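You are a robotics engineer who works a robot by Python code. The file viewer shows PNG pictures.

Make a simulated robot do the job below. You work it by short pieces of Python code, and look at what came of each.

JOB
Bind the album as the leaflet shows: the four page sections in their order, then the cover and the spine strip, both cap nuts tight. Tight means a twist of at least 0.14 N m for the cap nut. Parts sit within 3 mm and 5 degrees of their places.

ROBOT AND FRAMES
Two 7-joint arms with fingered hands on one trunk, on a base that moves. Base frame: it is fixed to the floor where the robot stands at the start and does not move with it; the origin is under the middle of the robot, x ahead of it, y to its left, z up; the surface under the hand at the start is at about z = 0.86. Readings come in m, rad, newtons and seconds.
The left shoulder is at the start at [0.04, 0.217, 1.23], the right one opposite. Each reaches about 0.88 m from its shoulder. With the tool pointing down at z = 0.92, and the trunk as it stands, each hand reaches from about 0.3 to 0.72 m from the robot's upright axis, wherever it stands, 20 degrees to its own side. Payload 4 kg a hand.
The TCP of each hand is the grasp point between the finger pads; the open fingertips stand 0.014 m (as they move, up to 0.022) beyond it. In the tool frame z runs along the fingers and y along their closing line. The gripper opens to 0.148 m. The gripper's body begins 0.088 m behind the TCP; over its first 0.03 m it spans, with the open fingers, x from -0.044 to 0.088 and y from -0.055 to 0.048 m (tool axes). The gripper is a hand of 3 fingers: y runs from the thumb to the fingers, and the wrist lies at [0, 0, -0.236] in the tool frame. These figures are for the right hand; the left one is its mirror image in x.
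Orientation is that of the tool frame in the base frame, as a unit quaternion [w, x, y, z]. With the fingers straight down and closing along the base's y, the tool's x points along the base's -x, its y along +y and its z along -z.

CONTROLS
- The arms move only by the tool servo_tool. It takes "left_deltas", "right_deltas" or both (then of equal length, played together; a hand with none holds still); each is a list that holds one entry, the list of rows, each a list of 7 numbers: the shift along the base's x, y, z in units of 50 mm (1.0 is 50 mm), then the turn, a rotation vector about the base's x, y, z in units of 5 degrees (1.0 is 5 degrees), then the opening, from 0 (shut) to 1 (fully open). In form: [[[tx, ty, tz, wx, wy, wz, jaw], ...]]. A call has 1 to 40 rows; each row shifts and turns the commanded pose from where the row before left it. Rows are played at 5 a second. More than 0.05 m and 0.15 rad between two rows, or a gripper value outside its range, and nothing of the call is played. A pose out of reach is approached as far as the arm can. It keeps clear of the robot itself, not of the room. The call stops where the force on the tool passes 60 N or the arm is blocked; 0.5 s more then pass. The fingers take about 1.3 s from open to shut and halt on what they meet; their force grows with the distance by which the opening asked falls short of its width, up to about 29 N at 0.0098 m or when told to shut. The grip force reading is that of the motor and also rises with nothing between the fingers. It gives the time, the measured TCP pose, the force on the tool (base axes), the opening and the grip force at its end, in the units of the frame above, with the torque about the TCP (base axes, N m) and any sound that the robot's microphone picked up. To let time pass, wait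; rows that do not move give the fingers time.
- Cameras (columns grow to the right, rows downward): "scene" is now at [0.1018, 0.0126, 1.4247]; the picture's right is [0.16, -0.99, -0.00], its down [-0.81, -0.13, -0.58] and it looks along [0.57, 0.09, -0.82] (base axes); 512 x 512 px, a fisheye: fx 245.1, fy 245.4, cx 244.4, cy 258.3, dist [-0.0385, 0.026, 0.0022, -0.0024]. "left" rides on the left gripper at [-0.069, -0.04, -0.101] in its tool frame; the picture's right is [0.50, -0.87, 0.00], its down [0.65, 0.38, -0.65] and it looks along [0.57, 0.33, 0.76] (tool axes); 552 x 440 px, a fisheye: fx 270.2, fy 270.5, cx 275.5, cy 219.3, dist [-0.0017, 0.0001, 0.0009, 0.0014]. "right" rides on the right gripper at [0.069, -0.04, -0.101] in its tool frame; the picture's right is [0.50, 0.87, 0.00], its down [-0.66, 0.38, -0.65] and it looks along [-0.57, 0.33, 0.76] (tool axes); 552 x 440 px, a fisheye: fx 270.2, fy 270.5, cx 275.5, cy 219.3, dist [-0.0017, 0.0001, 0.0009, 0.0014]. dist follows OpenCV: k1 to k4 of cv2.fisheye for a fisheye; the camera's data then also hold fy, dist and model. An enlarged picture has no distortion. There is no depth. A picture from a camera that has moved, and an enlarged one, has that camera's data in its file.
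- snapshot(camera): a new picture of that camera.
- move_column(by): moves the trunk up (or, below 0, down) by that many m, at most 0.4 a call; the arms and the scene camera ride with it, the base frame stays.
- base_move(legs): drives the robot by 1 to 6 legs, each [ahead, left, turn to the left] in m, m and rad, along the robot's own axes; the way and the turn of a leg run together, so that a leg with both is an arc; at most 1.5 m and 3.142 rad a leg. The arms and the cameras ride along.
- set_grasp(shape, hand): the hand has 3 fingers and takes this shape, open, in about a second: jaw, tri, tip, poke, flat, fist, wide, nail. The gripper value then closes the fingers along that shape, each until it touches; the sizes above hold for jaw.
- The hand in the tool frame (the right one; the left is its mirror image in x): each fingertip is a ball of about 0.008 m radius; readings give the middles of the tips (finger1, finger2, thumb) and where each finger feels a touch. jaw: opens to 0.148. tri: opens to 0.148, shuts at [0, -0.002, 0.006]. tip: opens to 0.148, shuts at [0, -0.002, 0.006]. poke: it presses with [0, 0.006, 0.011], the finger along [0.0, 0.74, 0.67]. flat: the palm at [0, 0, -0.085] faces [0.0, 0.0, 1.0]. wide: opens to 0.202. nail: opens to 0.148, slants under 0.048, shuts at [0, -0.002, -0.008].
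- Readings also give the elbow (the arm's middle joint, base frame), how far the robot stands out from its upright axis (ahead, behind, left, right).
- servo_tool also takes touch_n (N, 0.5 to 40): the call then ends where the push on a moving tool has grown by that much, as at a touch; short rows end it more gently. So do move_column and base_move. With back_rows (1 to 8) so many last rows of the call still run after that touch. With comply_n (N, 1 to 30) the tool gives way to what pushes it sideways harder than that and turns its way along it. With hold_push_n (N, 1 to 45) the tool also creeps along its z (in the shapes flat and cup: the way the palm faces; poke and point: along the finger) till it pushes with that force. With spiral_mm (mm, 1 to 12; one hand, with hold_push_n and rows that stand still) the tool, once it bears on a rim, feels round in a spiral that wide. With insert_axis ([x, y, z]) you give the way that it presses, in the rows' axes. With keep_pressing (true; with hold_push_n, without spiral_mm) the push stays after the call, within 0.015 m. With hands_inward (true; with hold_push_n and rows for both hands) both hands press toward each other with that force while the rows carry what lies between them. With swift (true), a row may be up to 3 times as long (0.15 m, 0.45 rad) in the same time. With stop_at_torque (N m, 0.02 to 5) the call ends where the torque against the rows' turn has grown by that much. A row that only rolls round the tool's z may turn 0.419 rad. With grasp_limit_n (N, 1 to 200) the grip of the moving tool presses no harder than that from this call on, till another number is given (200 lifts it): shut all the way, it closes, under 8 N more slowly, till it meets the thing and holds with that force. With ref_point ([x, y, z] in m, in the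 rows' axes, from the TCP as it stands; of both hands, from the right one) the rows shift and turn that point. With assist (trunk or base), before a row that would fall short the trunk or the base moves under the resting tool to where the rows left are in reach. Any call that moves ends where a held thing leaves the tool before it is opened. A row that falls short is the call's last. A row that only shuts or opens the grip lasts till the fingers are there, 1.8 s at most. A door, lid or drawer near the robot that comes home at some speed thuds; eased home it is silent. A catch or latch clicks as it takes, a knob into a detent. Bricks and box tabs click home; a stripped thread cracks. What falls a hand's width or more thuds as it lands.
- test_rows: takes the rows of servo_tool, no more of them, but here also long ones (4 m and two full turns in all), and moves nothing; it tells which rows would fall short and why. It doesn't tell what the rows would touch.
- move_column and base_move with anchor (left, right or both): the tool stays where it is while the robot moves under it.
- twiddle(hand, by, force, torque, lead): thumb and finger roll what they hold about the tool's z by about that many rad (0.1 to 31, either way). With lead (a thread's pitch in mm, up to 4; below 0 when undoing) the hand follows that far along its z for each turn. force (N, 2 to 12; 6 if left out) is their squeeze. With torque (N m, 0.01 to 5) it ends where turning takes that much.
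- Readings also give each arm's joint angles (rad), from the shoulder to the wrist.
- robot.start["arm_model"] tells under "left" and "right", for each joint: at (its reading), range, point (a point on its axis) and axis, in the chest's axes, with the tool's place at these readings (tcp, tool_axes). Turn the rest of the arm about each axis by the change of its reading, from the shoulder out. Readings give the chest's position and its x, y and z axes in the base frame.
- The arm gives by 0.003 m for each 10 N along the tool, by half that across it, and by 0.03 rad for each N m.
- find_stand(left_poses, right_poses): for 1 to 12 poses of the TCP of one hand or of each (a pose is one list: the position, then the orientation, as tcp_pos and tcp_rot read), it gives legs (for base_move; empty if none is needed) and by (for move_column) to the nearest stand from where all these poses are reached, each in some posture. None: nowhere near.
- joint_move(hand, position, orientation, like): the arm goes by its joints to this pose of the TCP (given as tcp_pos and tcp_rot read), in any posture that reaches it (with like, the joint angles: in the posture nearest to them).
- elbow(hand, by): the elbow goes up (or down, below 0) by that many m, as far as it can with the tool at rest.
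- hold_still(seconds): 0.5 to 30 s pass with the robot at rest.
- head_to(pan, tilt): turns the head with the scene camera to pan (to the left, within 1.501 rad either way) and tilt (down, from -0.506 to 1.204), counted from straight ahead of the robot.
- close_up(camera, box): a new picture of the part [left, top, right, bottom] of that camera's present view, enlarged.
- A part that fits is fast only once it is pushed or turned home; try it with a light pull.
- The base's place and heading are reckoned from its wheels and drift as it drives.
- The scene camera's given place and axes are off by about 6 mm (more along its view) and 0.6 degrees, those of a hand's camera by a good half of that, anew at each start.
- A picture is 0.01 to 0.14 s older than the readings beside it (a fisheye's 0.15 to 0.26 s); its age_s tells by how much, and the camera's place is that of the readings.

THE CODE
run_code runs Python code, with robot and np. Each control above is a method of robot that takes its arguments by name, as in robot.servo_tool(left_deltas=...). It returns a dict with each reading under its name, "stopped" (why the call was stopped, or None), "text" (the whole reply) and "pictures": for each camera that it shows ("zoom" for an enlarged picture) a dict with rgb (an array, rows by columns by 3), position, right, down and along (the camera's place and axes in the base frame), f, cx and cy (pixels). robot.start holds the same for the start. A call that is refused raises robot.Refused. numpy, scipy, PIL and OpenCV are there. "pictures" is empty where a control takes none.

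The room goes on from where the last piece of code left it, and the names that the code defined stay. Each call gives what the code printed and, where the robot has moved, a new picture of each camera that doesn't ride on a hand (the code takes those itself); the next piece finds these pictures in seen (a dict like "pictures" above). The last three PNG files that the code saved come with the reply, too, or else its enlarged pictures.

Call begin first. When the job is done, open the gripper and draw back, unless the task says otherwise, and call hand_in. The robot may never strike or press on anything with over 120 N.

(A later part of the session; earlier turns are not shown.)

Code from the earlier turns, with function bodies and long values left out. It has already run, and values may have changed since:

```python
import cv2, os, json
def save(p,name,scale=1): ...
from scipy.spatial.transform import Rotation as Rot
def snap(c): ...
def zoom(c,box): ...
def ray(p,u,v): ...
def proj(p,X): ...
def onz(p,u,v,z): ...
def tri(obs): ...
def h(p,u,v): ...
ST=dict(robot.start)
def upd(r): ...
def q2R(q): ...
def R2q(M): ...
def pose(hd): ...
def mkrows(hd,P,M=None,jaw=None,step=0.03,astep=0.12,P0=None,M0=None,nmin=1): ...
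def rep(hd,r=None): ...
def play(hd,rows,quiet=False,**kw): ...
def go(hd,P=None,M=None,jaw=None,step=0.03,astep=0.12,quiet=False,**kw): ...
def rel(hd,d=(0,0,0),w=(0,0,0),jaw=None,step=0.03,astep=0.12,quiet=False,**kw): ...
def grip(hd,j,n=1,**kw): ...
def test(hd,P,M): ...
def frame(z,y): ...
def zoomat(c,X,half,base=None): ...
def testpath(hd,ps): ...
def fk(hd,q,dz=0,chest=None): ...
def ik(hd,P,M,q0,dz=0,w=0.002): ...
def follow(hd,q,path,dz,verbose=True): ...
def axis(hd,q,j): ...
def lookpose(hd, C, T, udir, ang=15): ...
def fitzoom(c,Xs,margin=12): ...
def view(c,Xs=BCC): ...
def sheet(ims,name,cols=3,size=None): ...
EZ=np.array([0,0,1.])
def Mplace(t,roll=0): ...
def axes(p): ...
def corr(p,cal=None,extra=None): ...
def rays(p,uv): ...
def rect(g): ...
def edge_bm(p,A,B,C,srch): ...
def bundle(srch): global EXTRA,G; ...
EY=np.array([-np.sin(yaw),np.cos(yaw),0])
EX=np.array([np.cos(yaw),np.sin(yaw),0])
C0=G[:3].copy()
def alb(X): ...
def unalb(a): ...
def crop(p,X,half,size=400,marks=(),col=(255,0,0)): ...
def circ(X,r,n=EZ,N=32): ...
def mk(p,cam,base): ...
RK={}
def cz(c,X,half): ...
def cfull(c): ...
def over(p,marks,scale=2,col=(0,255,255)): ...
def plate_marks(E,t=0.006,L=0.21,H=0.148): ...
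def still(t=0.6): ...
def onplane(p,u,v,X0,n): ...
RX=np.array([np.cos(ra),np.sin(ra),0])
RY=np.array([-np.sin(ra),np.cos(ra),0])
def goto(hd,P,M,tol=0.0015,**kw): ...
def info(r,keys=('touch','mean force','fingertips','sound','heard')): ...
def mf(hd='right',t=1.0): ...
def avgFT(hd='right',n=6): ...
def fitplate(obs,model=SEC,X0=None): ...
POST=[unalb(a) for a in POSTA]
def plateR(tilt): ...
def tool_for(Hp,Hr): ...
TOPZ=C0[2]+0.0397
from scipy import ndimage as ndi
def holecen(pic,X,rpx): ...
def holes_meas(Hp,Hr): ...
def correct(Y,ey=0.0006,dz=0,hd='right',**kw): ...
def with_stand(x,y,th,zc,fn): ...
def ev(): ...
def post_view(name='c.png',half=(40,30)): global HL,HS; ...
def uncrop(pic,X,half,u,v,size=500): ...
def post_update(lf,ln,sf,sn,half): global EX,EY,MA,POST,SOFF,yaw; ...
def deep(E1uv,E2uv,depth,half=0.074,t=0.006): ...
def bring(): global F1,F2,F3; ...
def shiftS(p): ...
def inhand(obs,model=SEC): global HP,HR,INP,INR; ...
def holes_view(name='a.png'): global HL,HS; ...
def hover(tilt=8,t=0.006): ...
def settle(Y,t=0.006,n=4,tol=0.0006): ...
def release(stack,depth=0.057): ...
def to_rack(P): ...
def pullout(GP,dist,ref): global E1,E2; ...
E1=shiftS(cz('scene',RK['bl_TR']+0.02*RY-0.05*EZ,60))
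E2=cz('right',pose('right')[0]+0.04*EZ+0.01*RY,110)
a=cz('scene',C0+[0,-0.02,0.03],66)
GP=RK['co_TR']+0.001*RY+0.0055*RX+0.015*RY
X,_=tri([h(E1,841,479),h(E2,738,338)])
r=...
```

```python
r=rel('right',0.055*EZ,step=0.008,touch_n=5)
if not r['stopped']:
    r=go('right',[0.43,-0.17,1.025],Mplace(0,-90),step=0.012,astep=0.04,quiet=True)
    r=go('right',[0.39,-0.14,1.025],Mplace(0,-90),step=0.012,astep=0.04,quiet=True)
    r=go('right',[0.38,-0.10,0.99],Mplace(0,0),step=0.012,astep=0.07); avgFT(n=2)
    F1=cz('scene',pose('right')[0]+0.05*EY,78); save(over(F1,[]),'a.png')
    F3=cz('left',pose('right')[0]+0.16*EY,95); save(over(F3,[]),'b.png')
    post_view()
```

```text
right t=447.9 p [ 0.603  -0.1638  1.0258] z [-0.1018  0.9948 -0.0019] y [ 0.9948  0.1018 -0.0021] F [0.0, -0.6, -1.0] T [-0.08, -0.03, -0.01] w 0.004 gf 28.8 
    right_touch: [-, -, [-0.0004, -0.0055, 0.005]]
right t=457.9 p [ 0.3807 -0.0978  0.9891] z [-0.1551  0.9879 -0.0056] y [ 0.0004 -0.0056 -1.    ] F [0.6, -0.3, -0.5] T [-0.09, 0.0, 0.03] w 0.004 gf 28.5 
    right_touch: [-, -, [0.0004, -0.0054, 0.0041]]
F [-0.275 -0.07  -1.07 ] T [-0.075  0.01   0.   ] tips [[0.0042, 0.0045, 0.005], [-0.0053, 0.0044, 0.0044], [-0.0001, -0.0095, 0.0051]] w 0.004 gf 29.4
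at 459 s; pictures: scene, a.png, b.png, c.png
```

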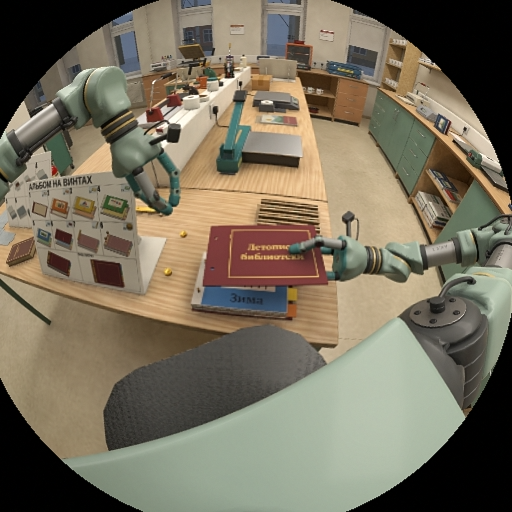

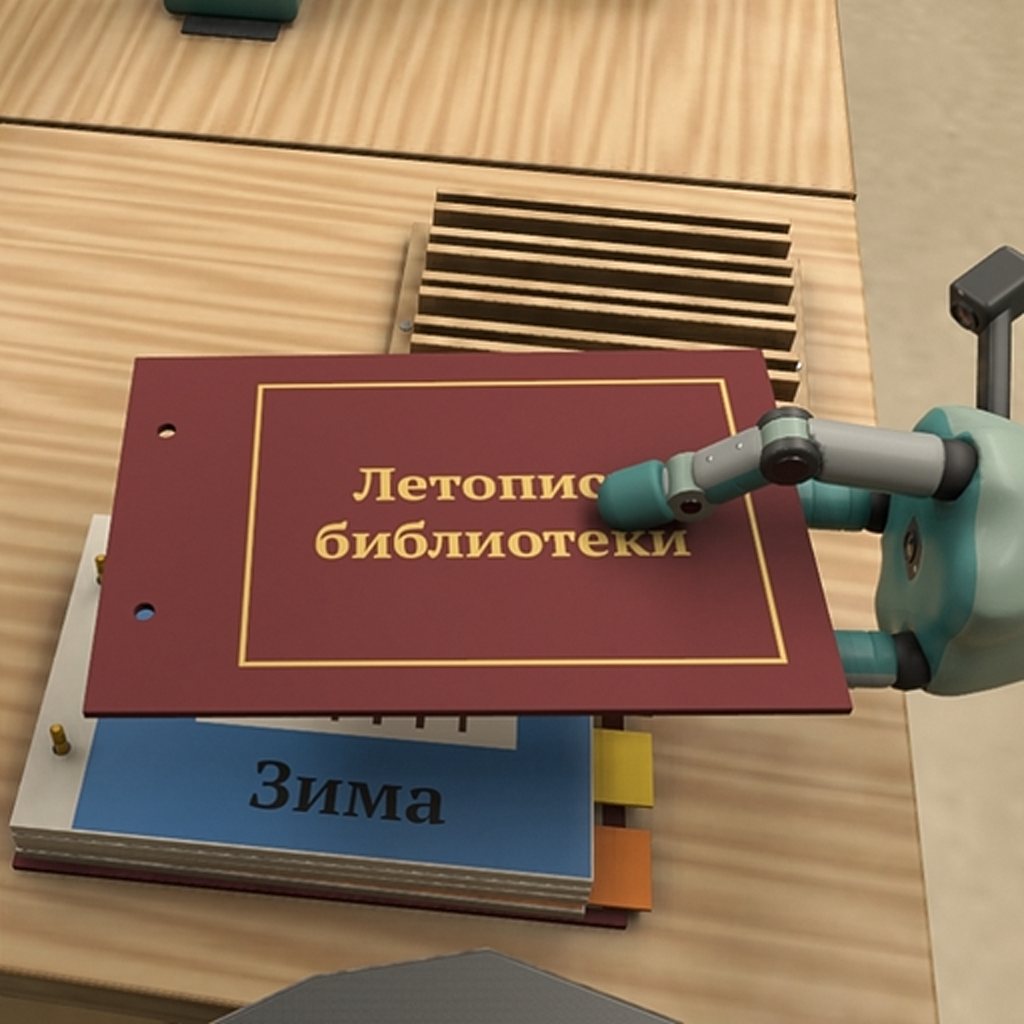

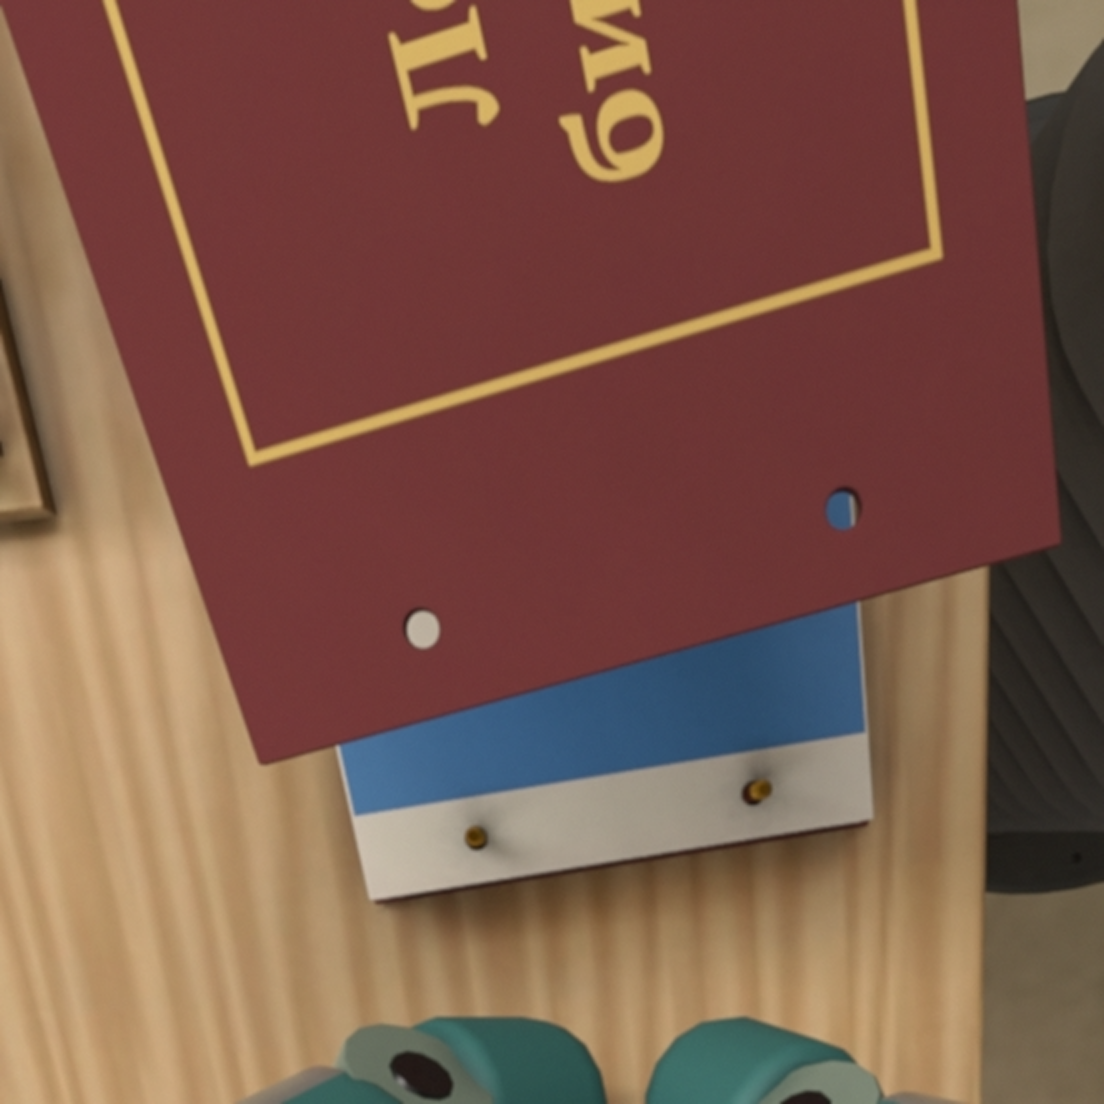

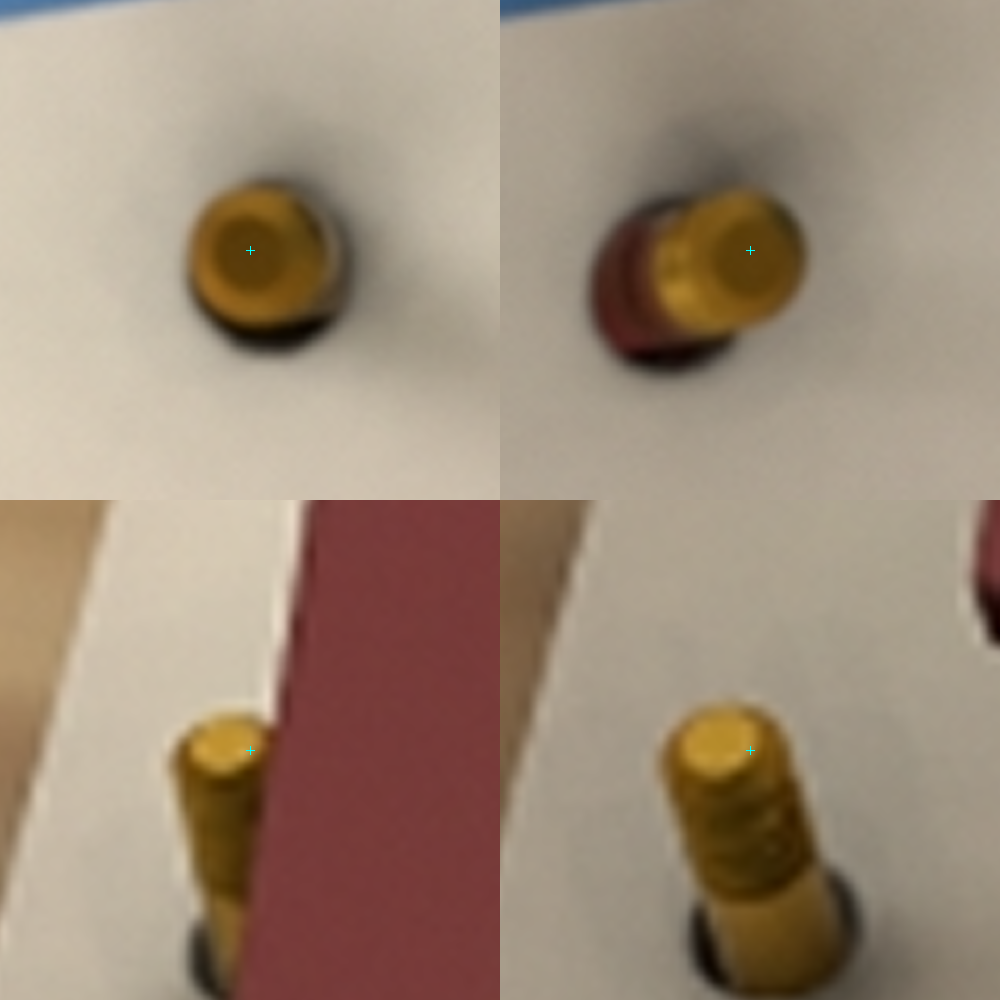

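```python
post_update((250,253),(750,253),(227,746),(722,743),(40,30))
COV=dict(hf=[0.04,0,0],hn=[-0.04,0,0],TL=[0.078,0.015,0],BL=[-0.078,0.015,0],TR=[0.078,-0.215,0],BR=[-0.078,-0.215,0])
F1s=shiftS(F1)
inhand([('hf',h(F1s,166,430)),('hn',h(F1s,144,611)),('TL',h(F1s,135,358)),('BL',h(F1s,83,712)),('TR',h(F1s,761,350)),('BR',h(F1s,852,709)),
 ('hf',h(F3,422,628)),('hn',h(F3,843,508)),('TL',h(F3,261,765)),('BL',h(F3,1061,542))],COV)
def holecen(pic,X,rpx):
    u,v=proj(pic,X); im=ndi.gaussian_filter(pic['rgb'].astype(float),(0.6,0.6,0)); H,W=im.shape[:2]
    yy,xx=np.mgrid[:H,:W]; rr=np.hypot(xx-u,yy-v); win=rr<rpx
    bg=np.median(im[win&(rr>0.75*rpx)],0); dist=np.linalg.norm(im-bg,axis=2)
    m=ndi.binary_fill_holes(ndi.binary_closing((dist>0.22*np.linalg.norm(bg))&win,iterations=2))
    lab,n=ndi.label(m); i=np.argmax([(lab==k).sum() for k in range(1,n+1)])+1
    pts=np.argwhere(lab==i)[:,::-1].astype(np.int32); hull=cv2.convexHull(pts); mo=cv2.moments(hull)
    return mo['m10']/mo['m00'],mo['m01']/mo['m00']
Y=hover(9.5,0.0035)
```

```text
moved mm [0.016  0.0928 0.    ] scene off [ 0.2146 -0.8871 -0.2062]
moved mm [0.0029 0.0861 0.    ] scene off [ 0.1521 -1.0116 -0.2958]
spacing 0.08047213642310955 yaw 8.782583832966464
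res mm [0.3 0.  0.2 0.3 0.4 0.6 0.4 0.2 0.4 0.1]
holes mid (album) [-0.0063  0.0679  0.1265] rot about EX,EY,EZ deg [-1.5298  1.5051  5.2239] in tool [-0.0113 -0.0016  0.1603]
right t=462.1 p [ 0.3642 -0.0573  0.9345] z [-0.0604  0.9884 -0.1395] y [ 0.0481 -0.1367 -0.9894] F [0.0, -0.6, -0.7] T [-0.06, 0.01, 0.0] w 0.004 gf 28.9 
    right_touch: [-, -, [0.0007, -0.0042, 0.0056]]
hole-post mm EX 1.10 EY 0.91 | top over tip 8.3 | tri err 0.13
hole-post mm EX 1.24 EY 1.44 | top over tip 8.3 | tri err 0.09
corr mm [-1.0647 -0.7484 -2.8288] yaw 0.3767438838565634
hole-post mm EX -0.32 EY 0.82 | top over tip 5.1 | tri err 0.12
hole-post mm EX -0.24 EY 0.66 | top over tip 5.2 | tri err 0.09
[0.691, 1.524, -1.593, 2.34, -1.932, -0.504, -0.127]
at 464 s; pictures: scene, a.png, b.png
```

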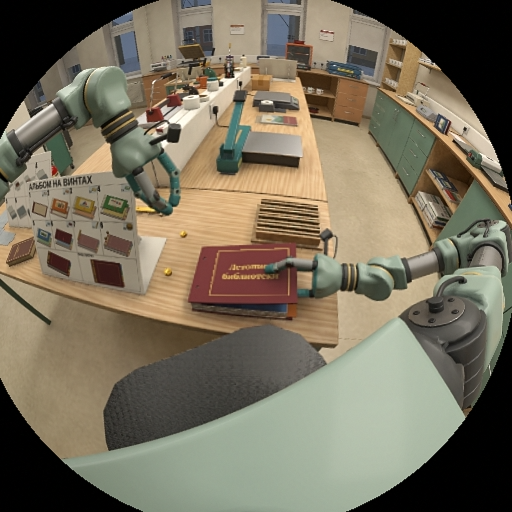

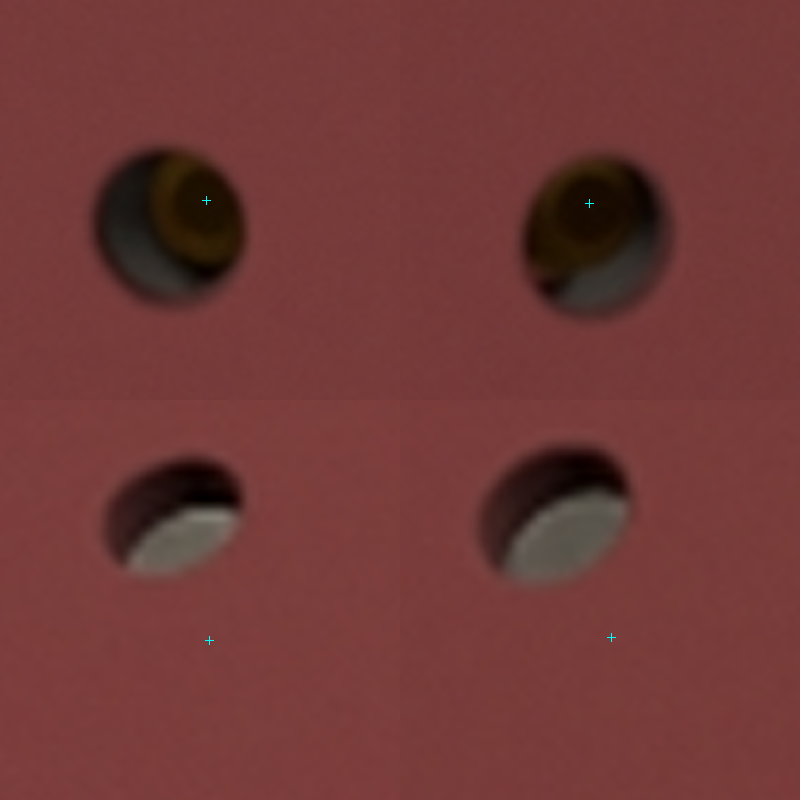

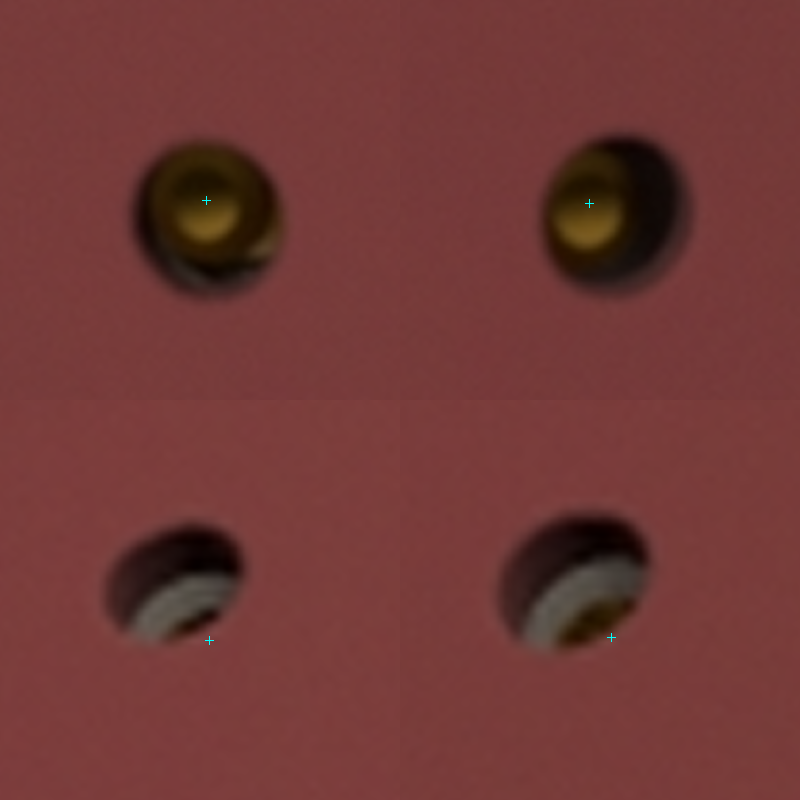

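```python
r=rel('right',-0.008*EZ,step=0.002,touch_n=2.0); holes_view('c.png'); avgFT(n=2)
```

```text
right t=465.0 p [ 0.3647 -0.0576  0.9229] z [-0.069   0.9872 -0.1439] y [ 0.046  -0.1409 -0.989 ] F [-0.6, -1.1, -1.3] T [-0.07, 0.0, 0.0] w 0.004 gf 28.9 
    right_touch: [-, -, [0.0006, -0.0053, 0.0049]]
F [-0.28   0.045 -1.395] T [-0.07  -0.015  0.   ] tips [[0.0042, 0.0045, 0.005], [-0.0053, 0.0044, 0.0044], [-0.0001, -0.0095, 0.0051]] w 0.004 gf 29.1
at 467 s; pictures: scene, c.png
```

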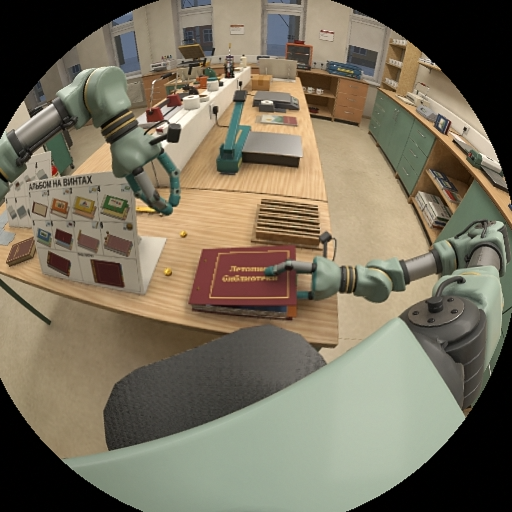

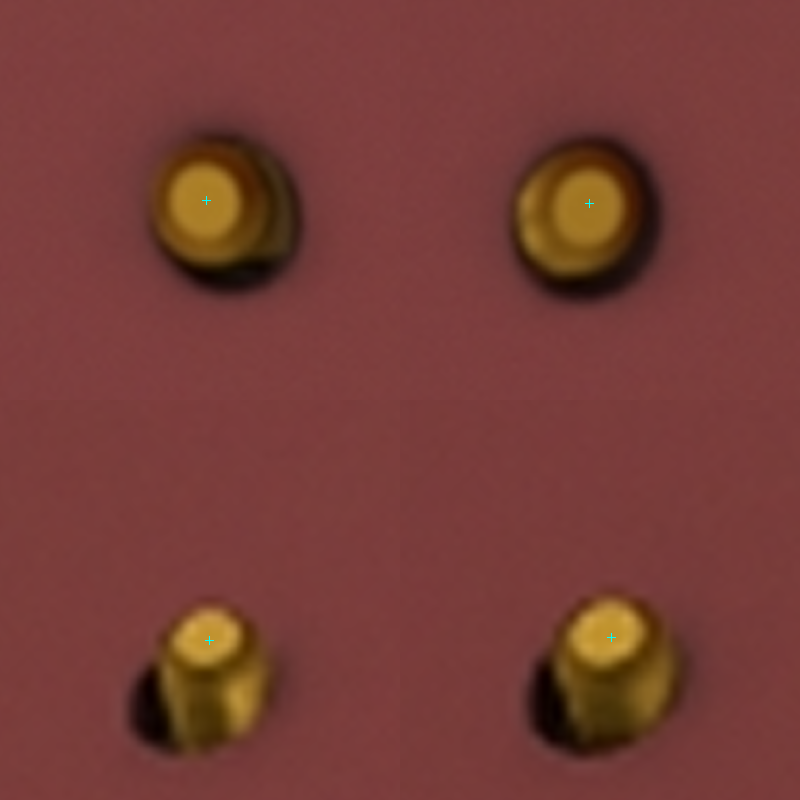

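```python
r=release(0.024,0.058)
mf()
```

```text
right meanF [0.57, -0.27, -0.82] T [0.01, 0.01, 0.04] tips [[0.0169, 0.0098, 0.0057], [-0.0183, 0.0096, 0.0051], [-0.0002, -0.0204, 0.005]] touch [[0.0173, 0.0033, 0.0062], None, None] w 0.0252 gf 0.0
right t=470.6 p [ 0.3671 -0.0697  0.9214] z [-0.0692  0.975  -0.2112] y [ 0.0571 -0.2075 -0.9766] F [-0.3, 0.3, -1.8] T [0.0, 0.03, 0.04] w 0.026 gf 0.1 
    right_touch: [[0.0176, 0.0034, 0.0062], -, -]
right t=473.9 p [ 0.3688 -0.0938  0.9155] z [-0.0636  0.9294 -0.3637] y [ 0.0823 -0.3583 -0.93  ] F [-0.5, 1.6, 0.0] T [0.02, 0.04, 0.01] w 0.0263 gf 0.2 
    right_touch: [[0.018, 0.0039, 0.0047], -, -]
right t=475.2 p [ 0.3709 -0.1034  0.9102] z [-0.0612  0.902  -0.4274] y [ 0.0889 -0.4216 -0.9024] F [-0.7, 0.2, -0.3] T [-0.05, 0.03, -0.01] w 0.0264 gf 0.0 
    right_touch: [[0.0176, 0.0024, 0.0033], -, -]
right t=478.6 p [ 0.3784 -0.1484  0.9102] z [-0.0594  0.9014 -0.429 ] y [ 0.0901 -0.4231 -0.9016] F [-0.7, -0.5, -0.6] T [0.0, -0.01, 0.0] w 0.026 gf 0.0 
right meanF [-0.14, -0.2, -0.01] T [0.0, -0.01, -0.01] tips [[0.0174, 0.0115, 0.0063], [-0.0187, 0.0105, 0.0052], [-0.0002, -0.0204, 0.005]] touch None w 0.026 gf 0.0
right meanF [0.22, 0.04, -0.07] T [0.03, -0.01, 0.03] tips [[0.0174, 0.0115, 0.0063], [-0.0187, 0.0105, 0.0052], [-0.0002, -0.0204, 0.005]] touch None w 0.026 gf 0.1
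at 481 s; pictures: scene, a.png, b.png
```

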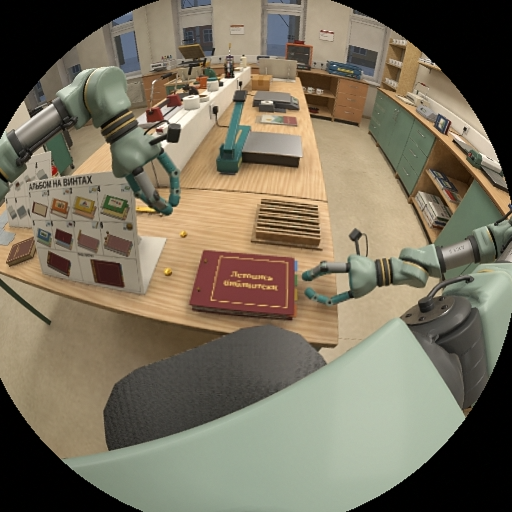

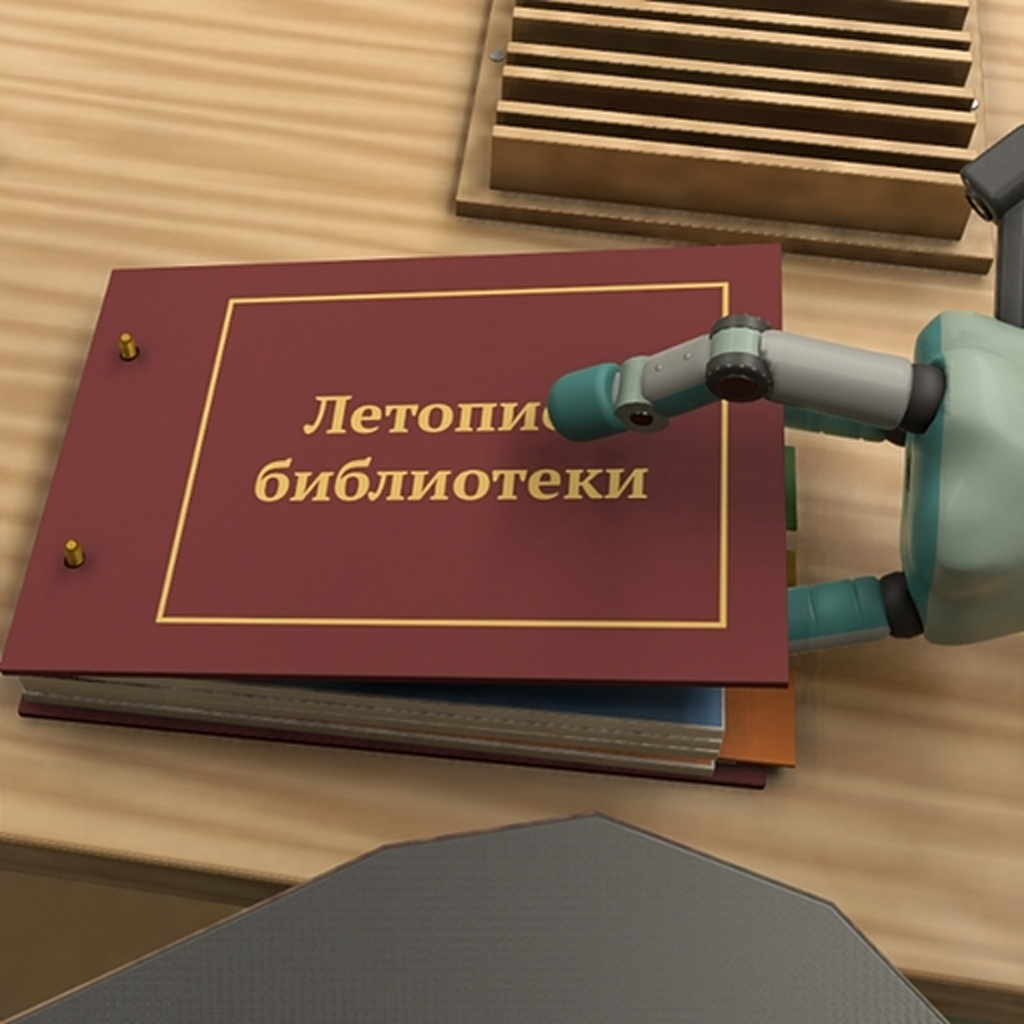

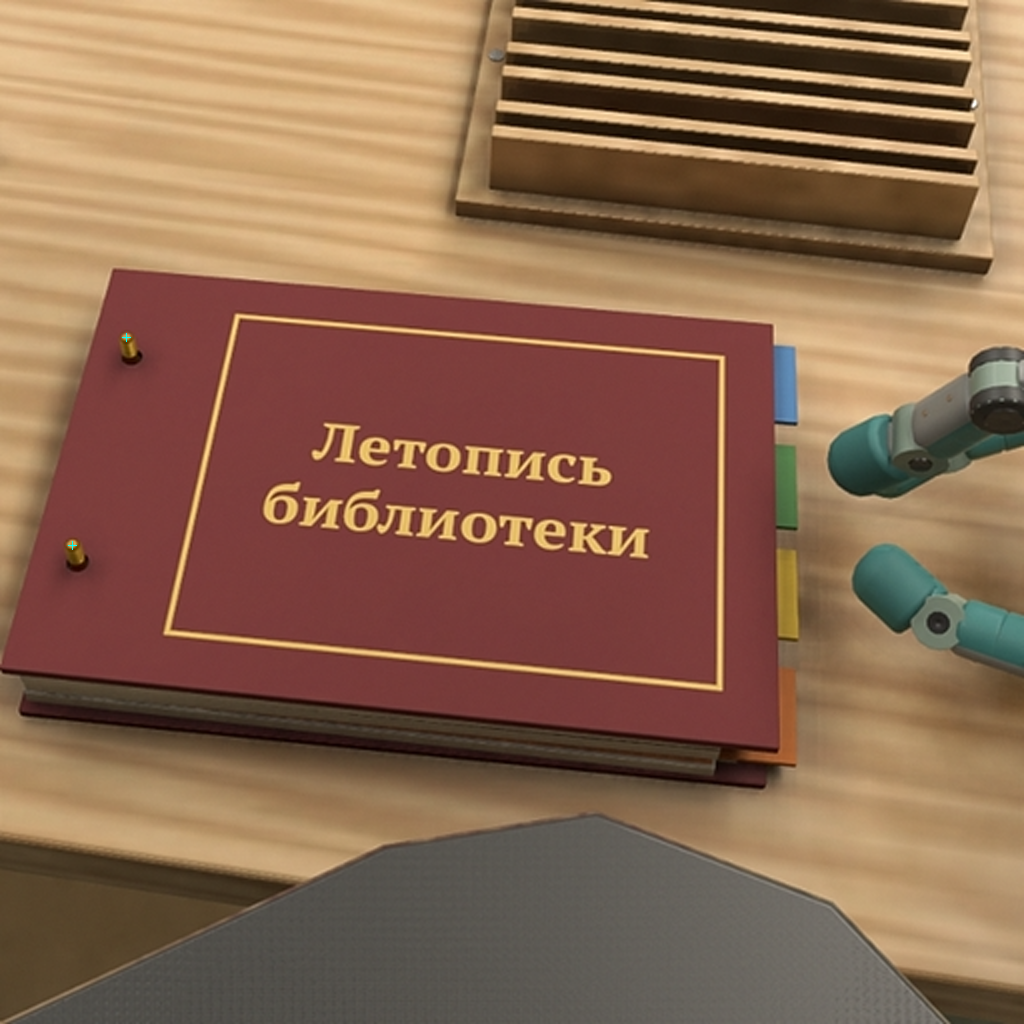

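```python
rel('right',-0.03*EY+0.03*EZ,quiet=True)
PM=np.mean(POST,0)
def A(a,b,z): return np.r_[PM[:2],C0[2]]+a*EX+b*EY+z*EZ
def unA(X): d=X-np.r_[PM[:2],C0[2]]; return np.array([d@EX,d@EY,d[2]])
go('right',A(-0.02,-0.29,0.065),Mplace(10,-55),jaw=0.6); still()
Q1=cz('right',A(0,-0.21,0.012),125); save(over(Q1,[]),'a.png')
Q2=cz('right',A(-0.07,-0.21,0.012),40); save(over(Q2,[]),'b.png')
Q3=cz('right',A(0.07,-0.21,0.012),40); save(over(Q3,[]),'c.png')
```

```text
right t=484.6 p [ 0.3685 -0.1904  0.9284] z [-0.149   0.9737 -0.1722] y [ 0.8229  0.0256 -0.5676] F [-0.5, 0.5, 1.9] T [-0.03, 0.03, 0.01] w 0.0883 gf 0.0 
    right_touch: [-, [-0.0631, 0.0359, -0.0107], -]
at 485 s; pictures: scene, a.png, b.png, c.png
```

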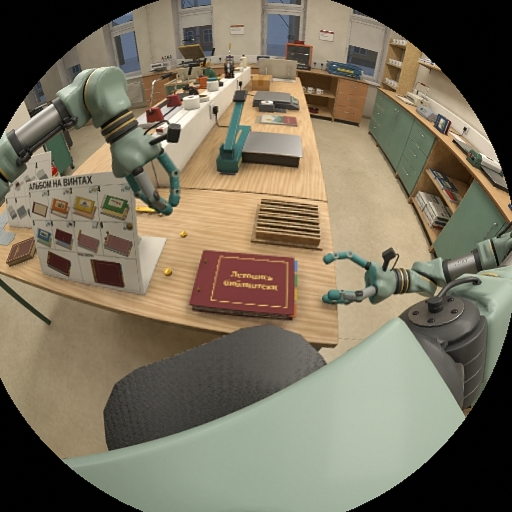

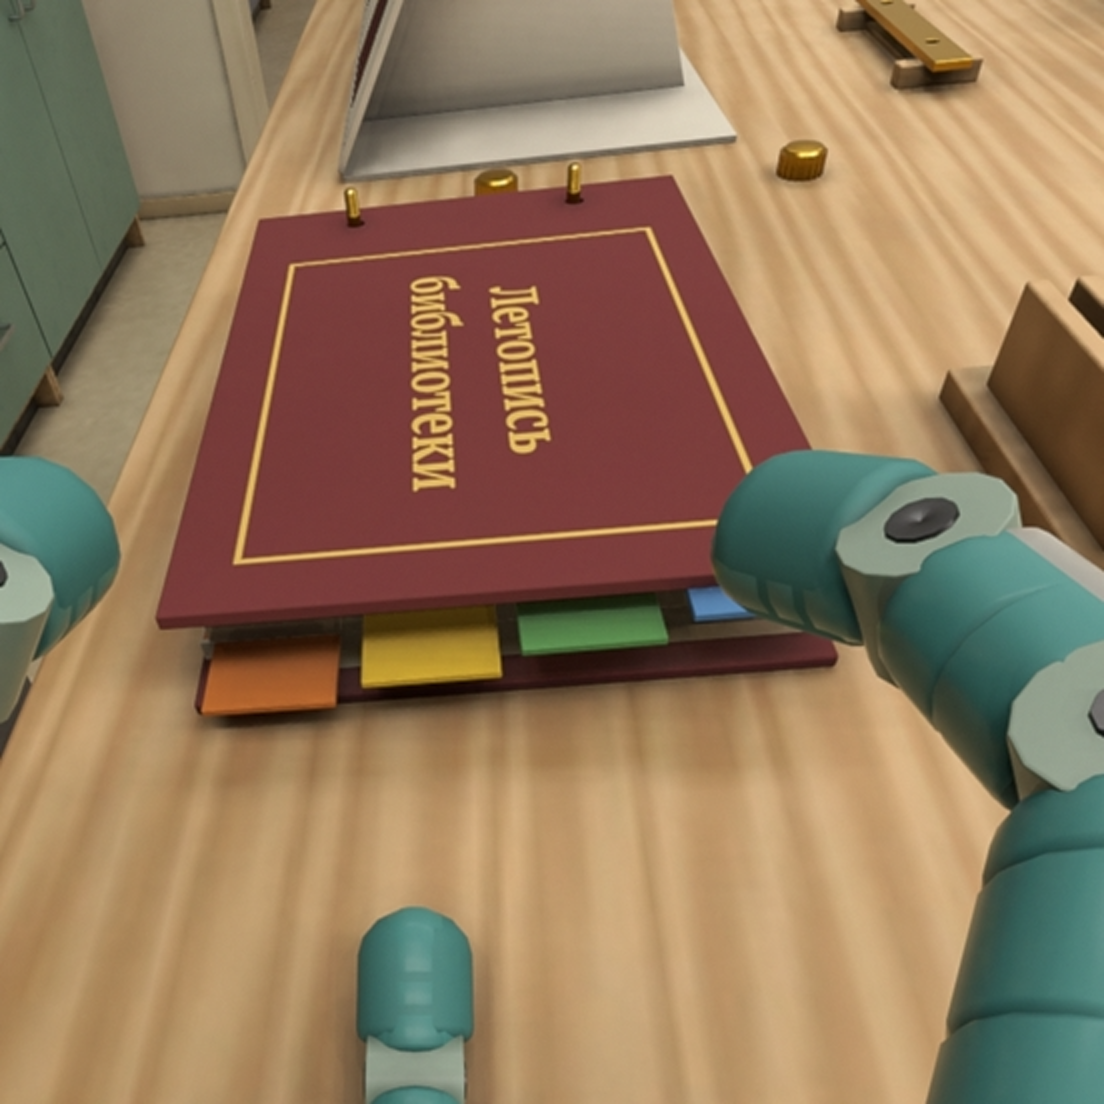

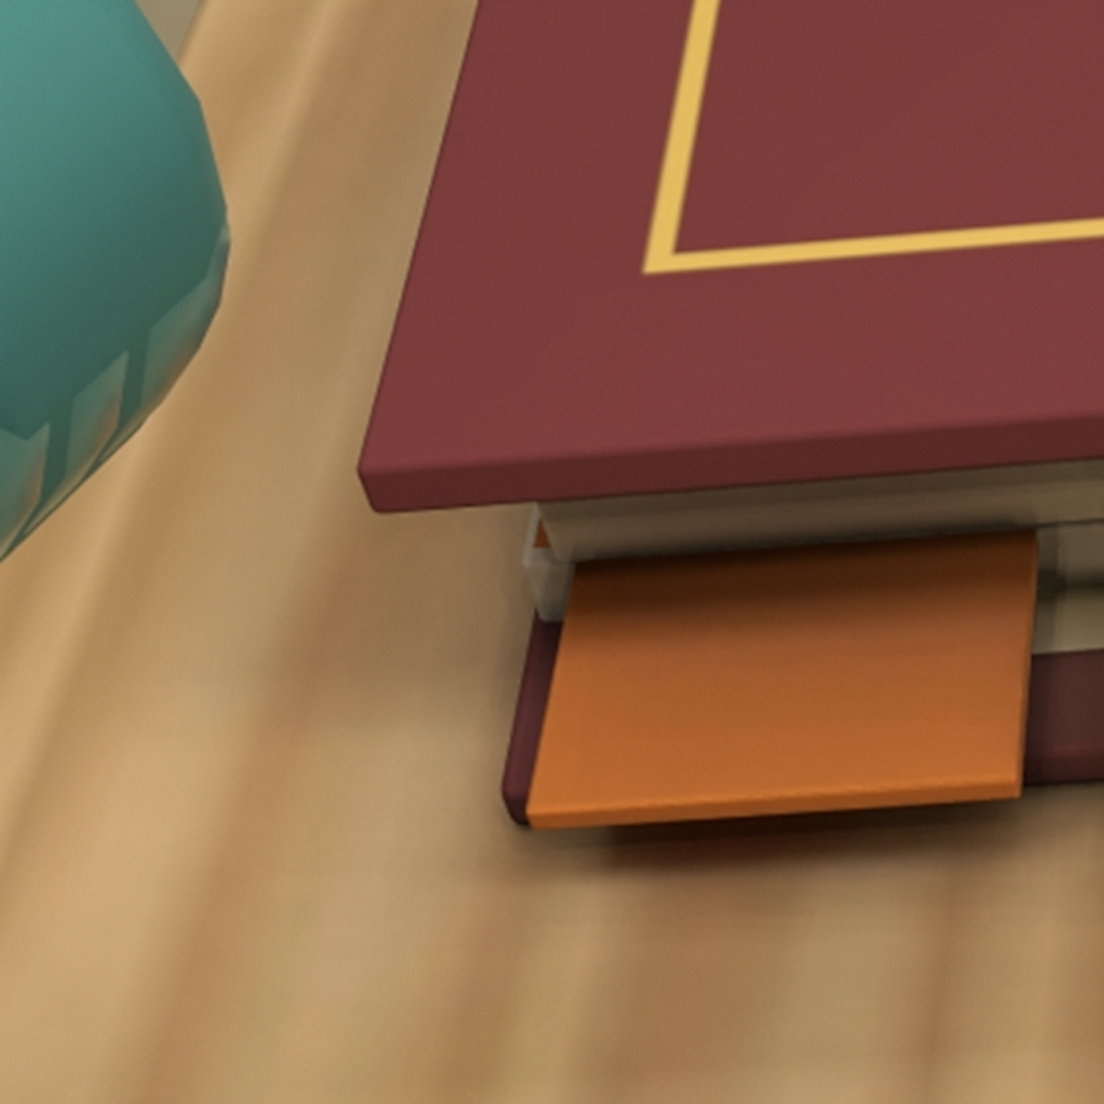

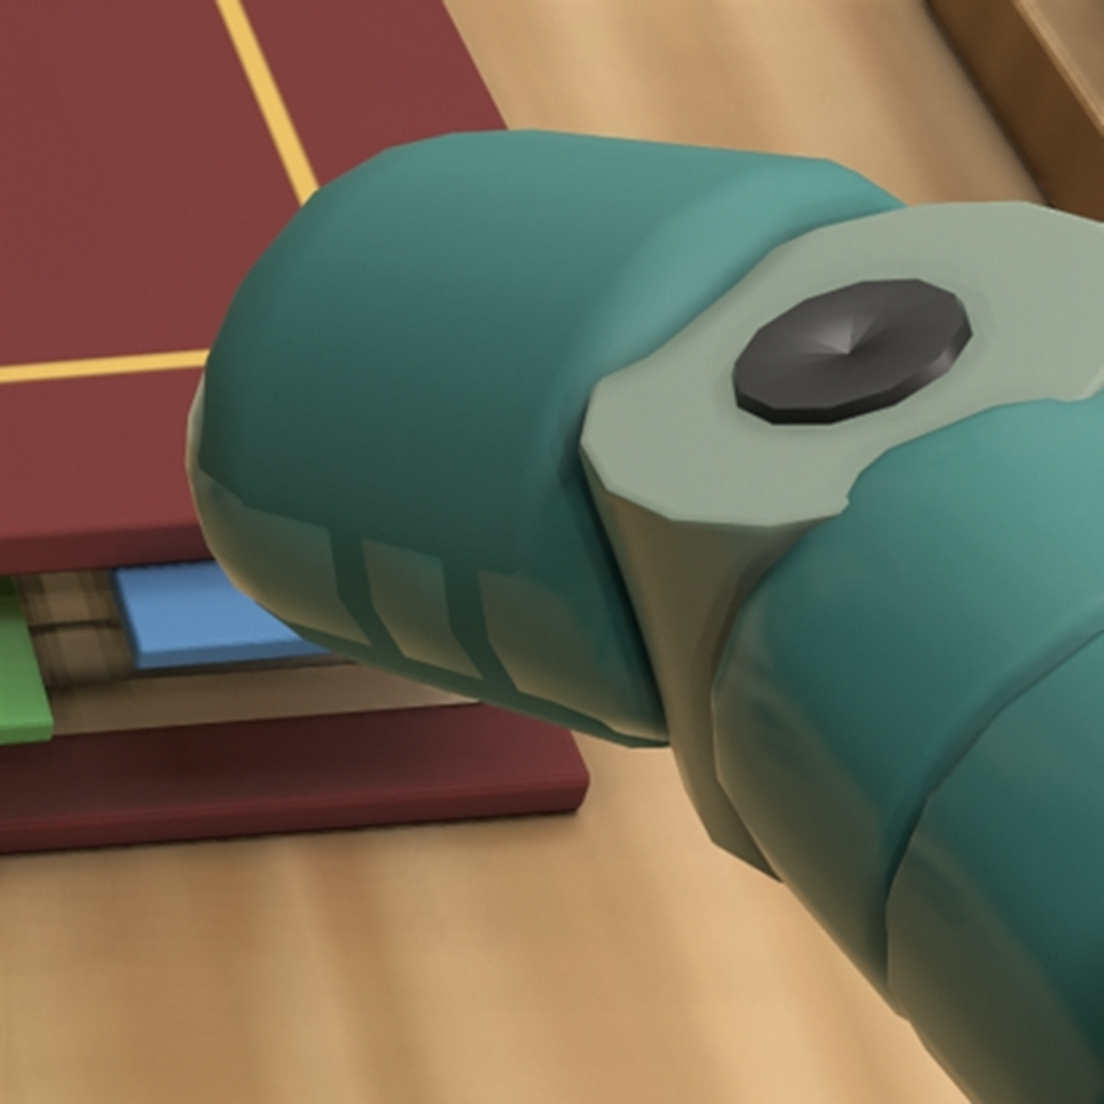

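```python
rel('right',0.03*EZ,quiet=True)
for n,pic,uv,z in [('back near',Q2,(502,795),0),('back far',Q3,(590,778),0),('orange near',Q2,(522,560),0.006),('yellow near',Q2,(556,562),0.006),('cover near',Q2,(357,470),0.0275),
  ('or tab',Q2,(525,817),0.006),('or tab2',Q2,(1022,782),0.006),('ye tab',Q1,(361,682),0.012),('ye tab2',Q1,(502,673),0.012),('gr tab',Q1,(522,650),0.018),('gr tab2',Q1,(668,638),0.018),('bl tab',Q3,(135,655),0.024),
  ('cov TL',Q1,(671,175),0.0275),('cov BL',Q1,(259,219),0.0275)]:
    print(n,unA(onz(*h(pic,*uv),C0[2]+z))*1e3)
for uv in [(351,190),(574,165)]: print('post',unA(onz(*h(Q1,*uv),TOPZ))*1e3)
```

```text
back near [ -77.7613 -216.9201    0.    ]
back far [  77.7208 -217.182     0.    ]
orange near [ -76.9168 -200.3197    6.    ]
yellow near [ -74.4633 -200.8208    6.    ]
cover near [ -79.1699 -215.4853   27.5   ]
or tab [ -73.4177 -225.0852    6.    ]
or tab2 [ -41.1047 -225.4847    6.    ]
ye tab [ -34.4308 -225.3576   12.    ]
ye tab2 [  -2.2799 -226.1182   12.    ]
gr tab [   2.3246 -225.5484   18.    ]
gr tab2 [  34.2263 -225.5349   18.    ]
bl tab [  38.9342 -226.0492   24.    ]
cov TL [78.616  12.2683 27.5   ]
cov BL [-76.6202  14.4362  27.5   ]
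post [-38.7582  -4.0888  39.7   ]
post [40.3708 -4.3713 39.7   ]
at 486 s; pictures: scene
```

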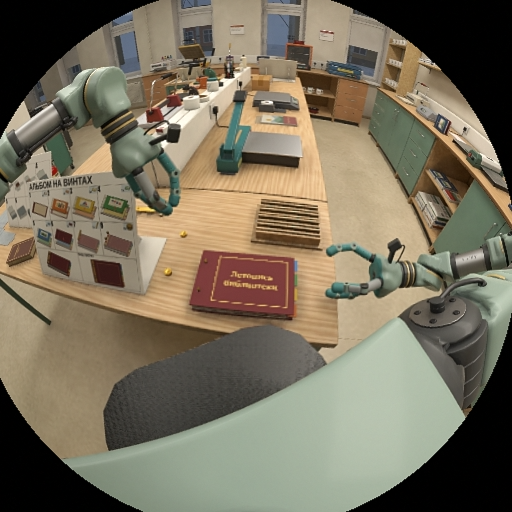

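```python
go('right',[0.42,-0.33,1.10],Mplace(0,-80),jaw=0.14)
r=upd(robot.base_move(legs=[[0,0,-0.698]],anchor='both')); print(r['stopped'],ST['robot x, y, heading']); rep('left');rep('right')
if not r['stopped']:
    x,y,th=ST['robot x, y, heading']
    r=upd(robot.base_move(legs=[[0.0,0.05-y,0]],anchor='both')); print(r['stopped'],ST['robot x, y, heading']); rep('left');rep('right')
r=upd(robot.head_to(pan=0.25,tilt=0.9))
print(ST['chest position'],ST['trunk travel left (down, up)'],ST['left_joint angles'],ST['right_joint angles'])
```

```text
right t=488.0 p [ 0.4189 -0.3301  1.1011] z [-0.1559  0.9878  0.0015] y [ 0.9731  0.1538 -0.1716] F [-0.9, 0.9, -0.3] T [-0.01, 0.04, -0.01] w 0.0201 gf 0.1 
None [-0.0336, -0.121, 0.015]
left t=494.1 p [0.3471 0.1461 1.0958] z [-0.0248 -0.3586 -0.9332] y [ 0.8552  0.4758 -0.2056] F [-0.8, -0.3, 1.0] T [-0.02, -0.03, 0.0] w 0.0082 gf 0.1 
right t=494.1 p [ 0.4212 -0.3265  1.0997] z [-0.1619  0.9868  0.0017] y [ 0.9728  0.1599 -0.1678] F [-0.6, 0.9, 0.0] T [0.0, -0.01, 0.02] w 0.0201 gf 0.0 
None [-0.0375, 0.0512, 0.017]
left t=498.1 p [0.3478 0.1419 1.0976] z [-0.0252 -0.3563 -0.934 ] y [ 0.8542  0.4777 -0.2053] F [-1.1, -0.6, -0.6] T [0.03, 0.0, -0.03] w 0.0082 gf 0.0 
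right t=498.1 p [ 0.423  -0.3309  1.1006] z [-0.1629  0.9866  0.003 ] y [ 0.9721  0.161  -0.1708] F [-0.5, -0.7, 0.6] T [0.0, 0.01, -0.01] w 0.0201 gf 0.1 
[-0.0298, 0.0483, 1.1671] [-0.339, 0.167] [1.855, 0.726, -1.403, 2.101, -1.635, 1.684, -1.695] [1.229, 1.117, -1.19, 0.937, -2.332, -2.496, 1.115]
at 500 s; pictures: scene
```

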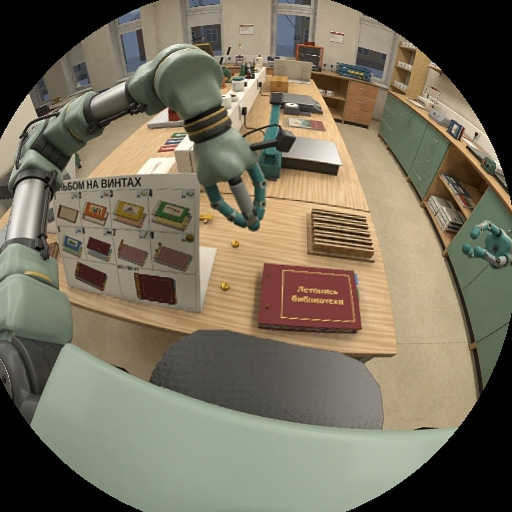

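```python
go('right',[0.44,-0.12,1.10],Mplace(-8,-65),jaw=0.9)
r=upd(robot.move_column(by=0.13,anchor='right')); rep('left',r); rep('right'); print(ST['chest position'])
Mdown=frame([0,0,-1],[0,1,0])
def Mz(deg): return Rot.from_rotvec([0,0,np.radians(deg)]).as_matrix()@Mdown
q=np.array(ST['left_joint angles'])
for d in (-84,96):
    print(d); follow('left',q,[([0.50,0.30,1.23],Mz(d)),([0.55,0.38,1.15],Mz(d)),([0.55,0.38,0.877],Mz(d))],0)
go('left',[0.50,0.28,1.22],Mz(-60),jaw=0.6); still()
T1=cz('left',[0.52,0.33,0.9],150); save(over(T1,[]),'a.png')
T2=cz('right',[0.46,0.3,1.0],100); save(over(T2,[]),'b.png')
T3=cz('scene',[0.42,0.3,0.98],90); save(over(T3,[]),'c.png')
```

```text
right t=501.8 p [ 0.4388 -0.1184  1.0989] z [-0.1526  0.9788  0.1366] y [ 0.887   0.1966 -0.4178] F [-0.4, -0.4, 0.1] T [-0.01, 0.02, 0.02] w 0.1324 gf 0.1 
left t=504.4 p [0.3473 0.1433 1.2265] z [-0.0247 -0.3562 -0.9341] y [ 0.8528  0.48   -0.2056] F [-0.4, 0.5, -0.1] T [0.05, 0.02, -0.01] w 0.0082 gf 0.1 
right t=504.4 p [ 0.4401 -0.1178  1.0981] z [-0.1514  0.9789  0.1375] y [ 0.8866  0.196  -0.4189] F [-0.1, 0.6, 0.7] T [0.03, 0.02, 0.0] w 0.1324 gf 0.1 
[-0.0304, 0.049, 1.2986]
-84
   [0.5  0.3  1.23] [ 2.06  0.64 -1.88  1.43 -1.84  1.99 -2.96] 0.0000 [0.2755 0.4639 1.439 ] ax6 [0.08 0.86 0.5 ]
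   [0.55 0.38 1.15] [ 2.07  0.63 -2.27  1.3  -1.57  1.56 -3.  ] 0.0137 [0.2764 0.4676 1.4318] ax6 [-0.01  0.86  0.52]
   [0.55  0.38  0.877] [ 1.5   0.55 -2.19  1.02 -1.56  1.15 -2.97] 0.0000 [0.3199 0.4407 1.2589] ax6 [0.07 0.86 0.5 ]
96
   [0.5  0.3  1.23] [ 1.94  0.66 -1.65  1.43 -2.07  2.18  0.11] 0.0000 [0.2855 0.4692 1.4075] ax6 [0.02 0.87 0.5 ]
   [0.55 0.38 1.15] [ 1.79  0.7  -1.69  1.19 -2.09  2.02 -0.09] 0.0000 [0.2908 0.481  1.3605] ax6 [-0.16  0.85  0.5 ]
   [0.55  0.38  0.877] [ 1.25  0.62 -1.59  1.02 -2.12  1.5   0.08] 0.0000 [0.2966 0.4578 1.2008] ax6 [-0.01  0.87  0.5 ]
left t=506.4 p [0.4999 0.28   1.2225] z [-0.0047 -0.0042 -1.    ] y [ 0.8696  0.4937 -0.0062] F [0.2, 0.0, -0.3] T [0.04, 0.03, -0.02] w 0.0882 gf 0.1
at 507 s; pictures: scene, a.png, b.png, c.png
```

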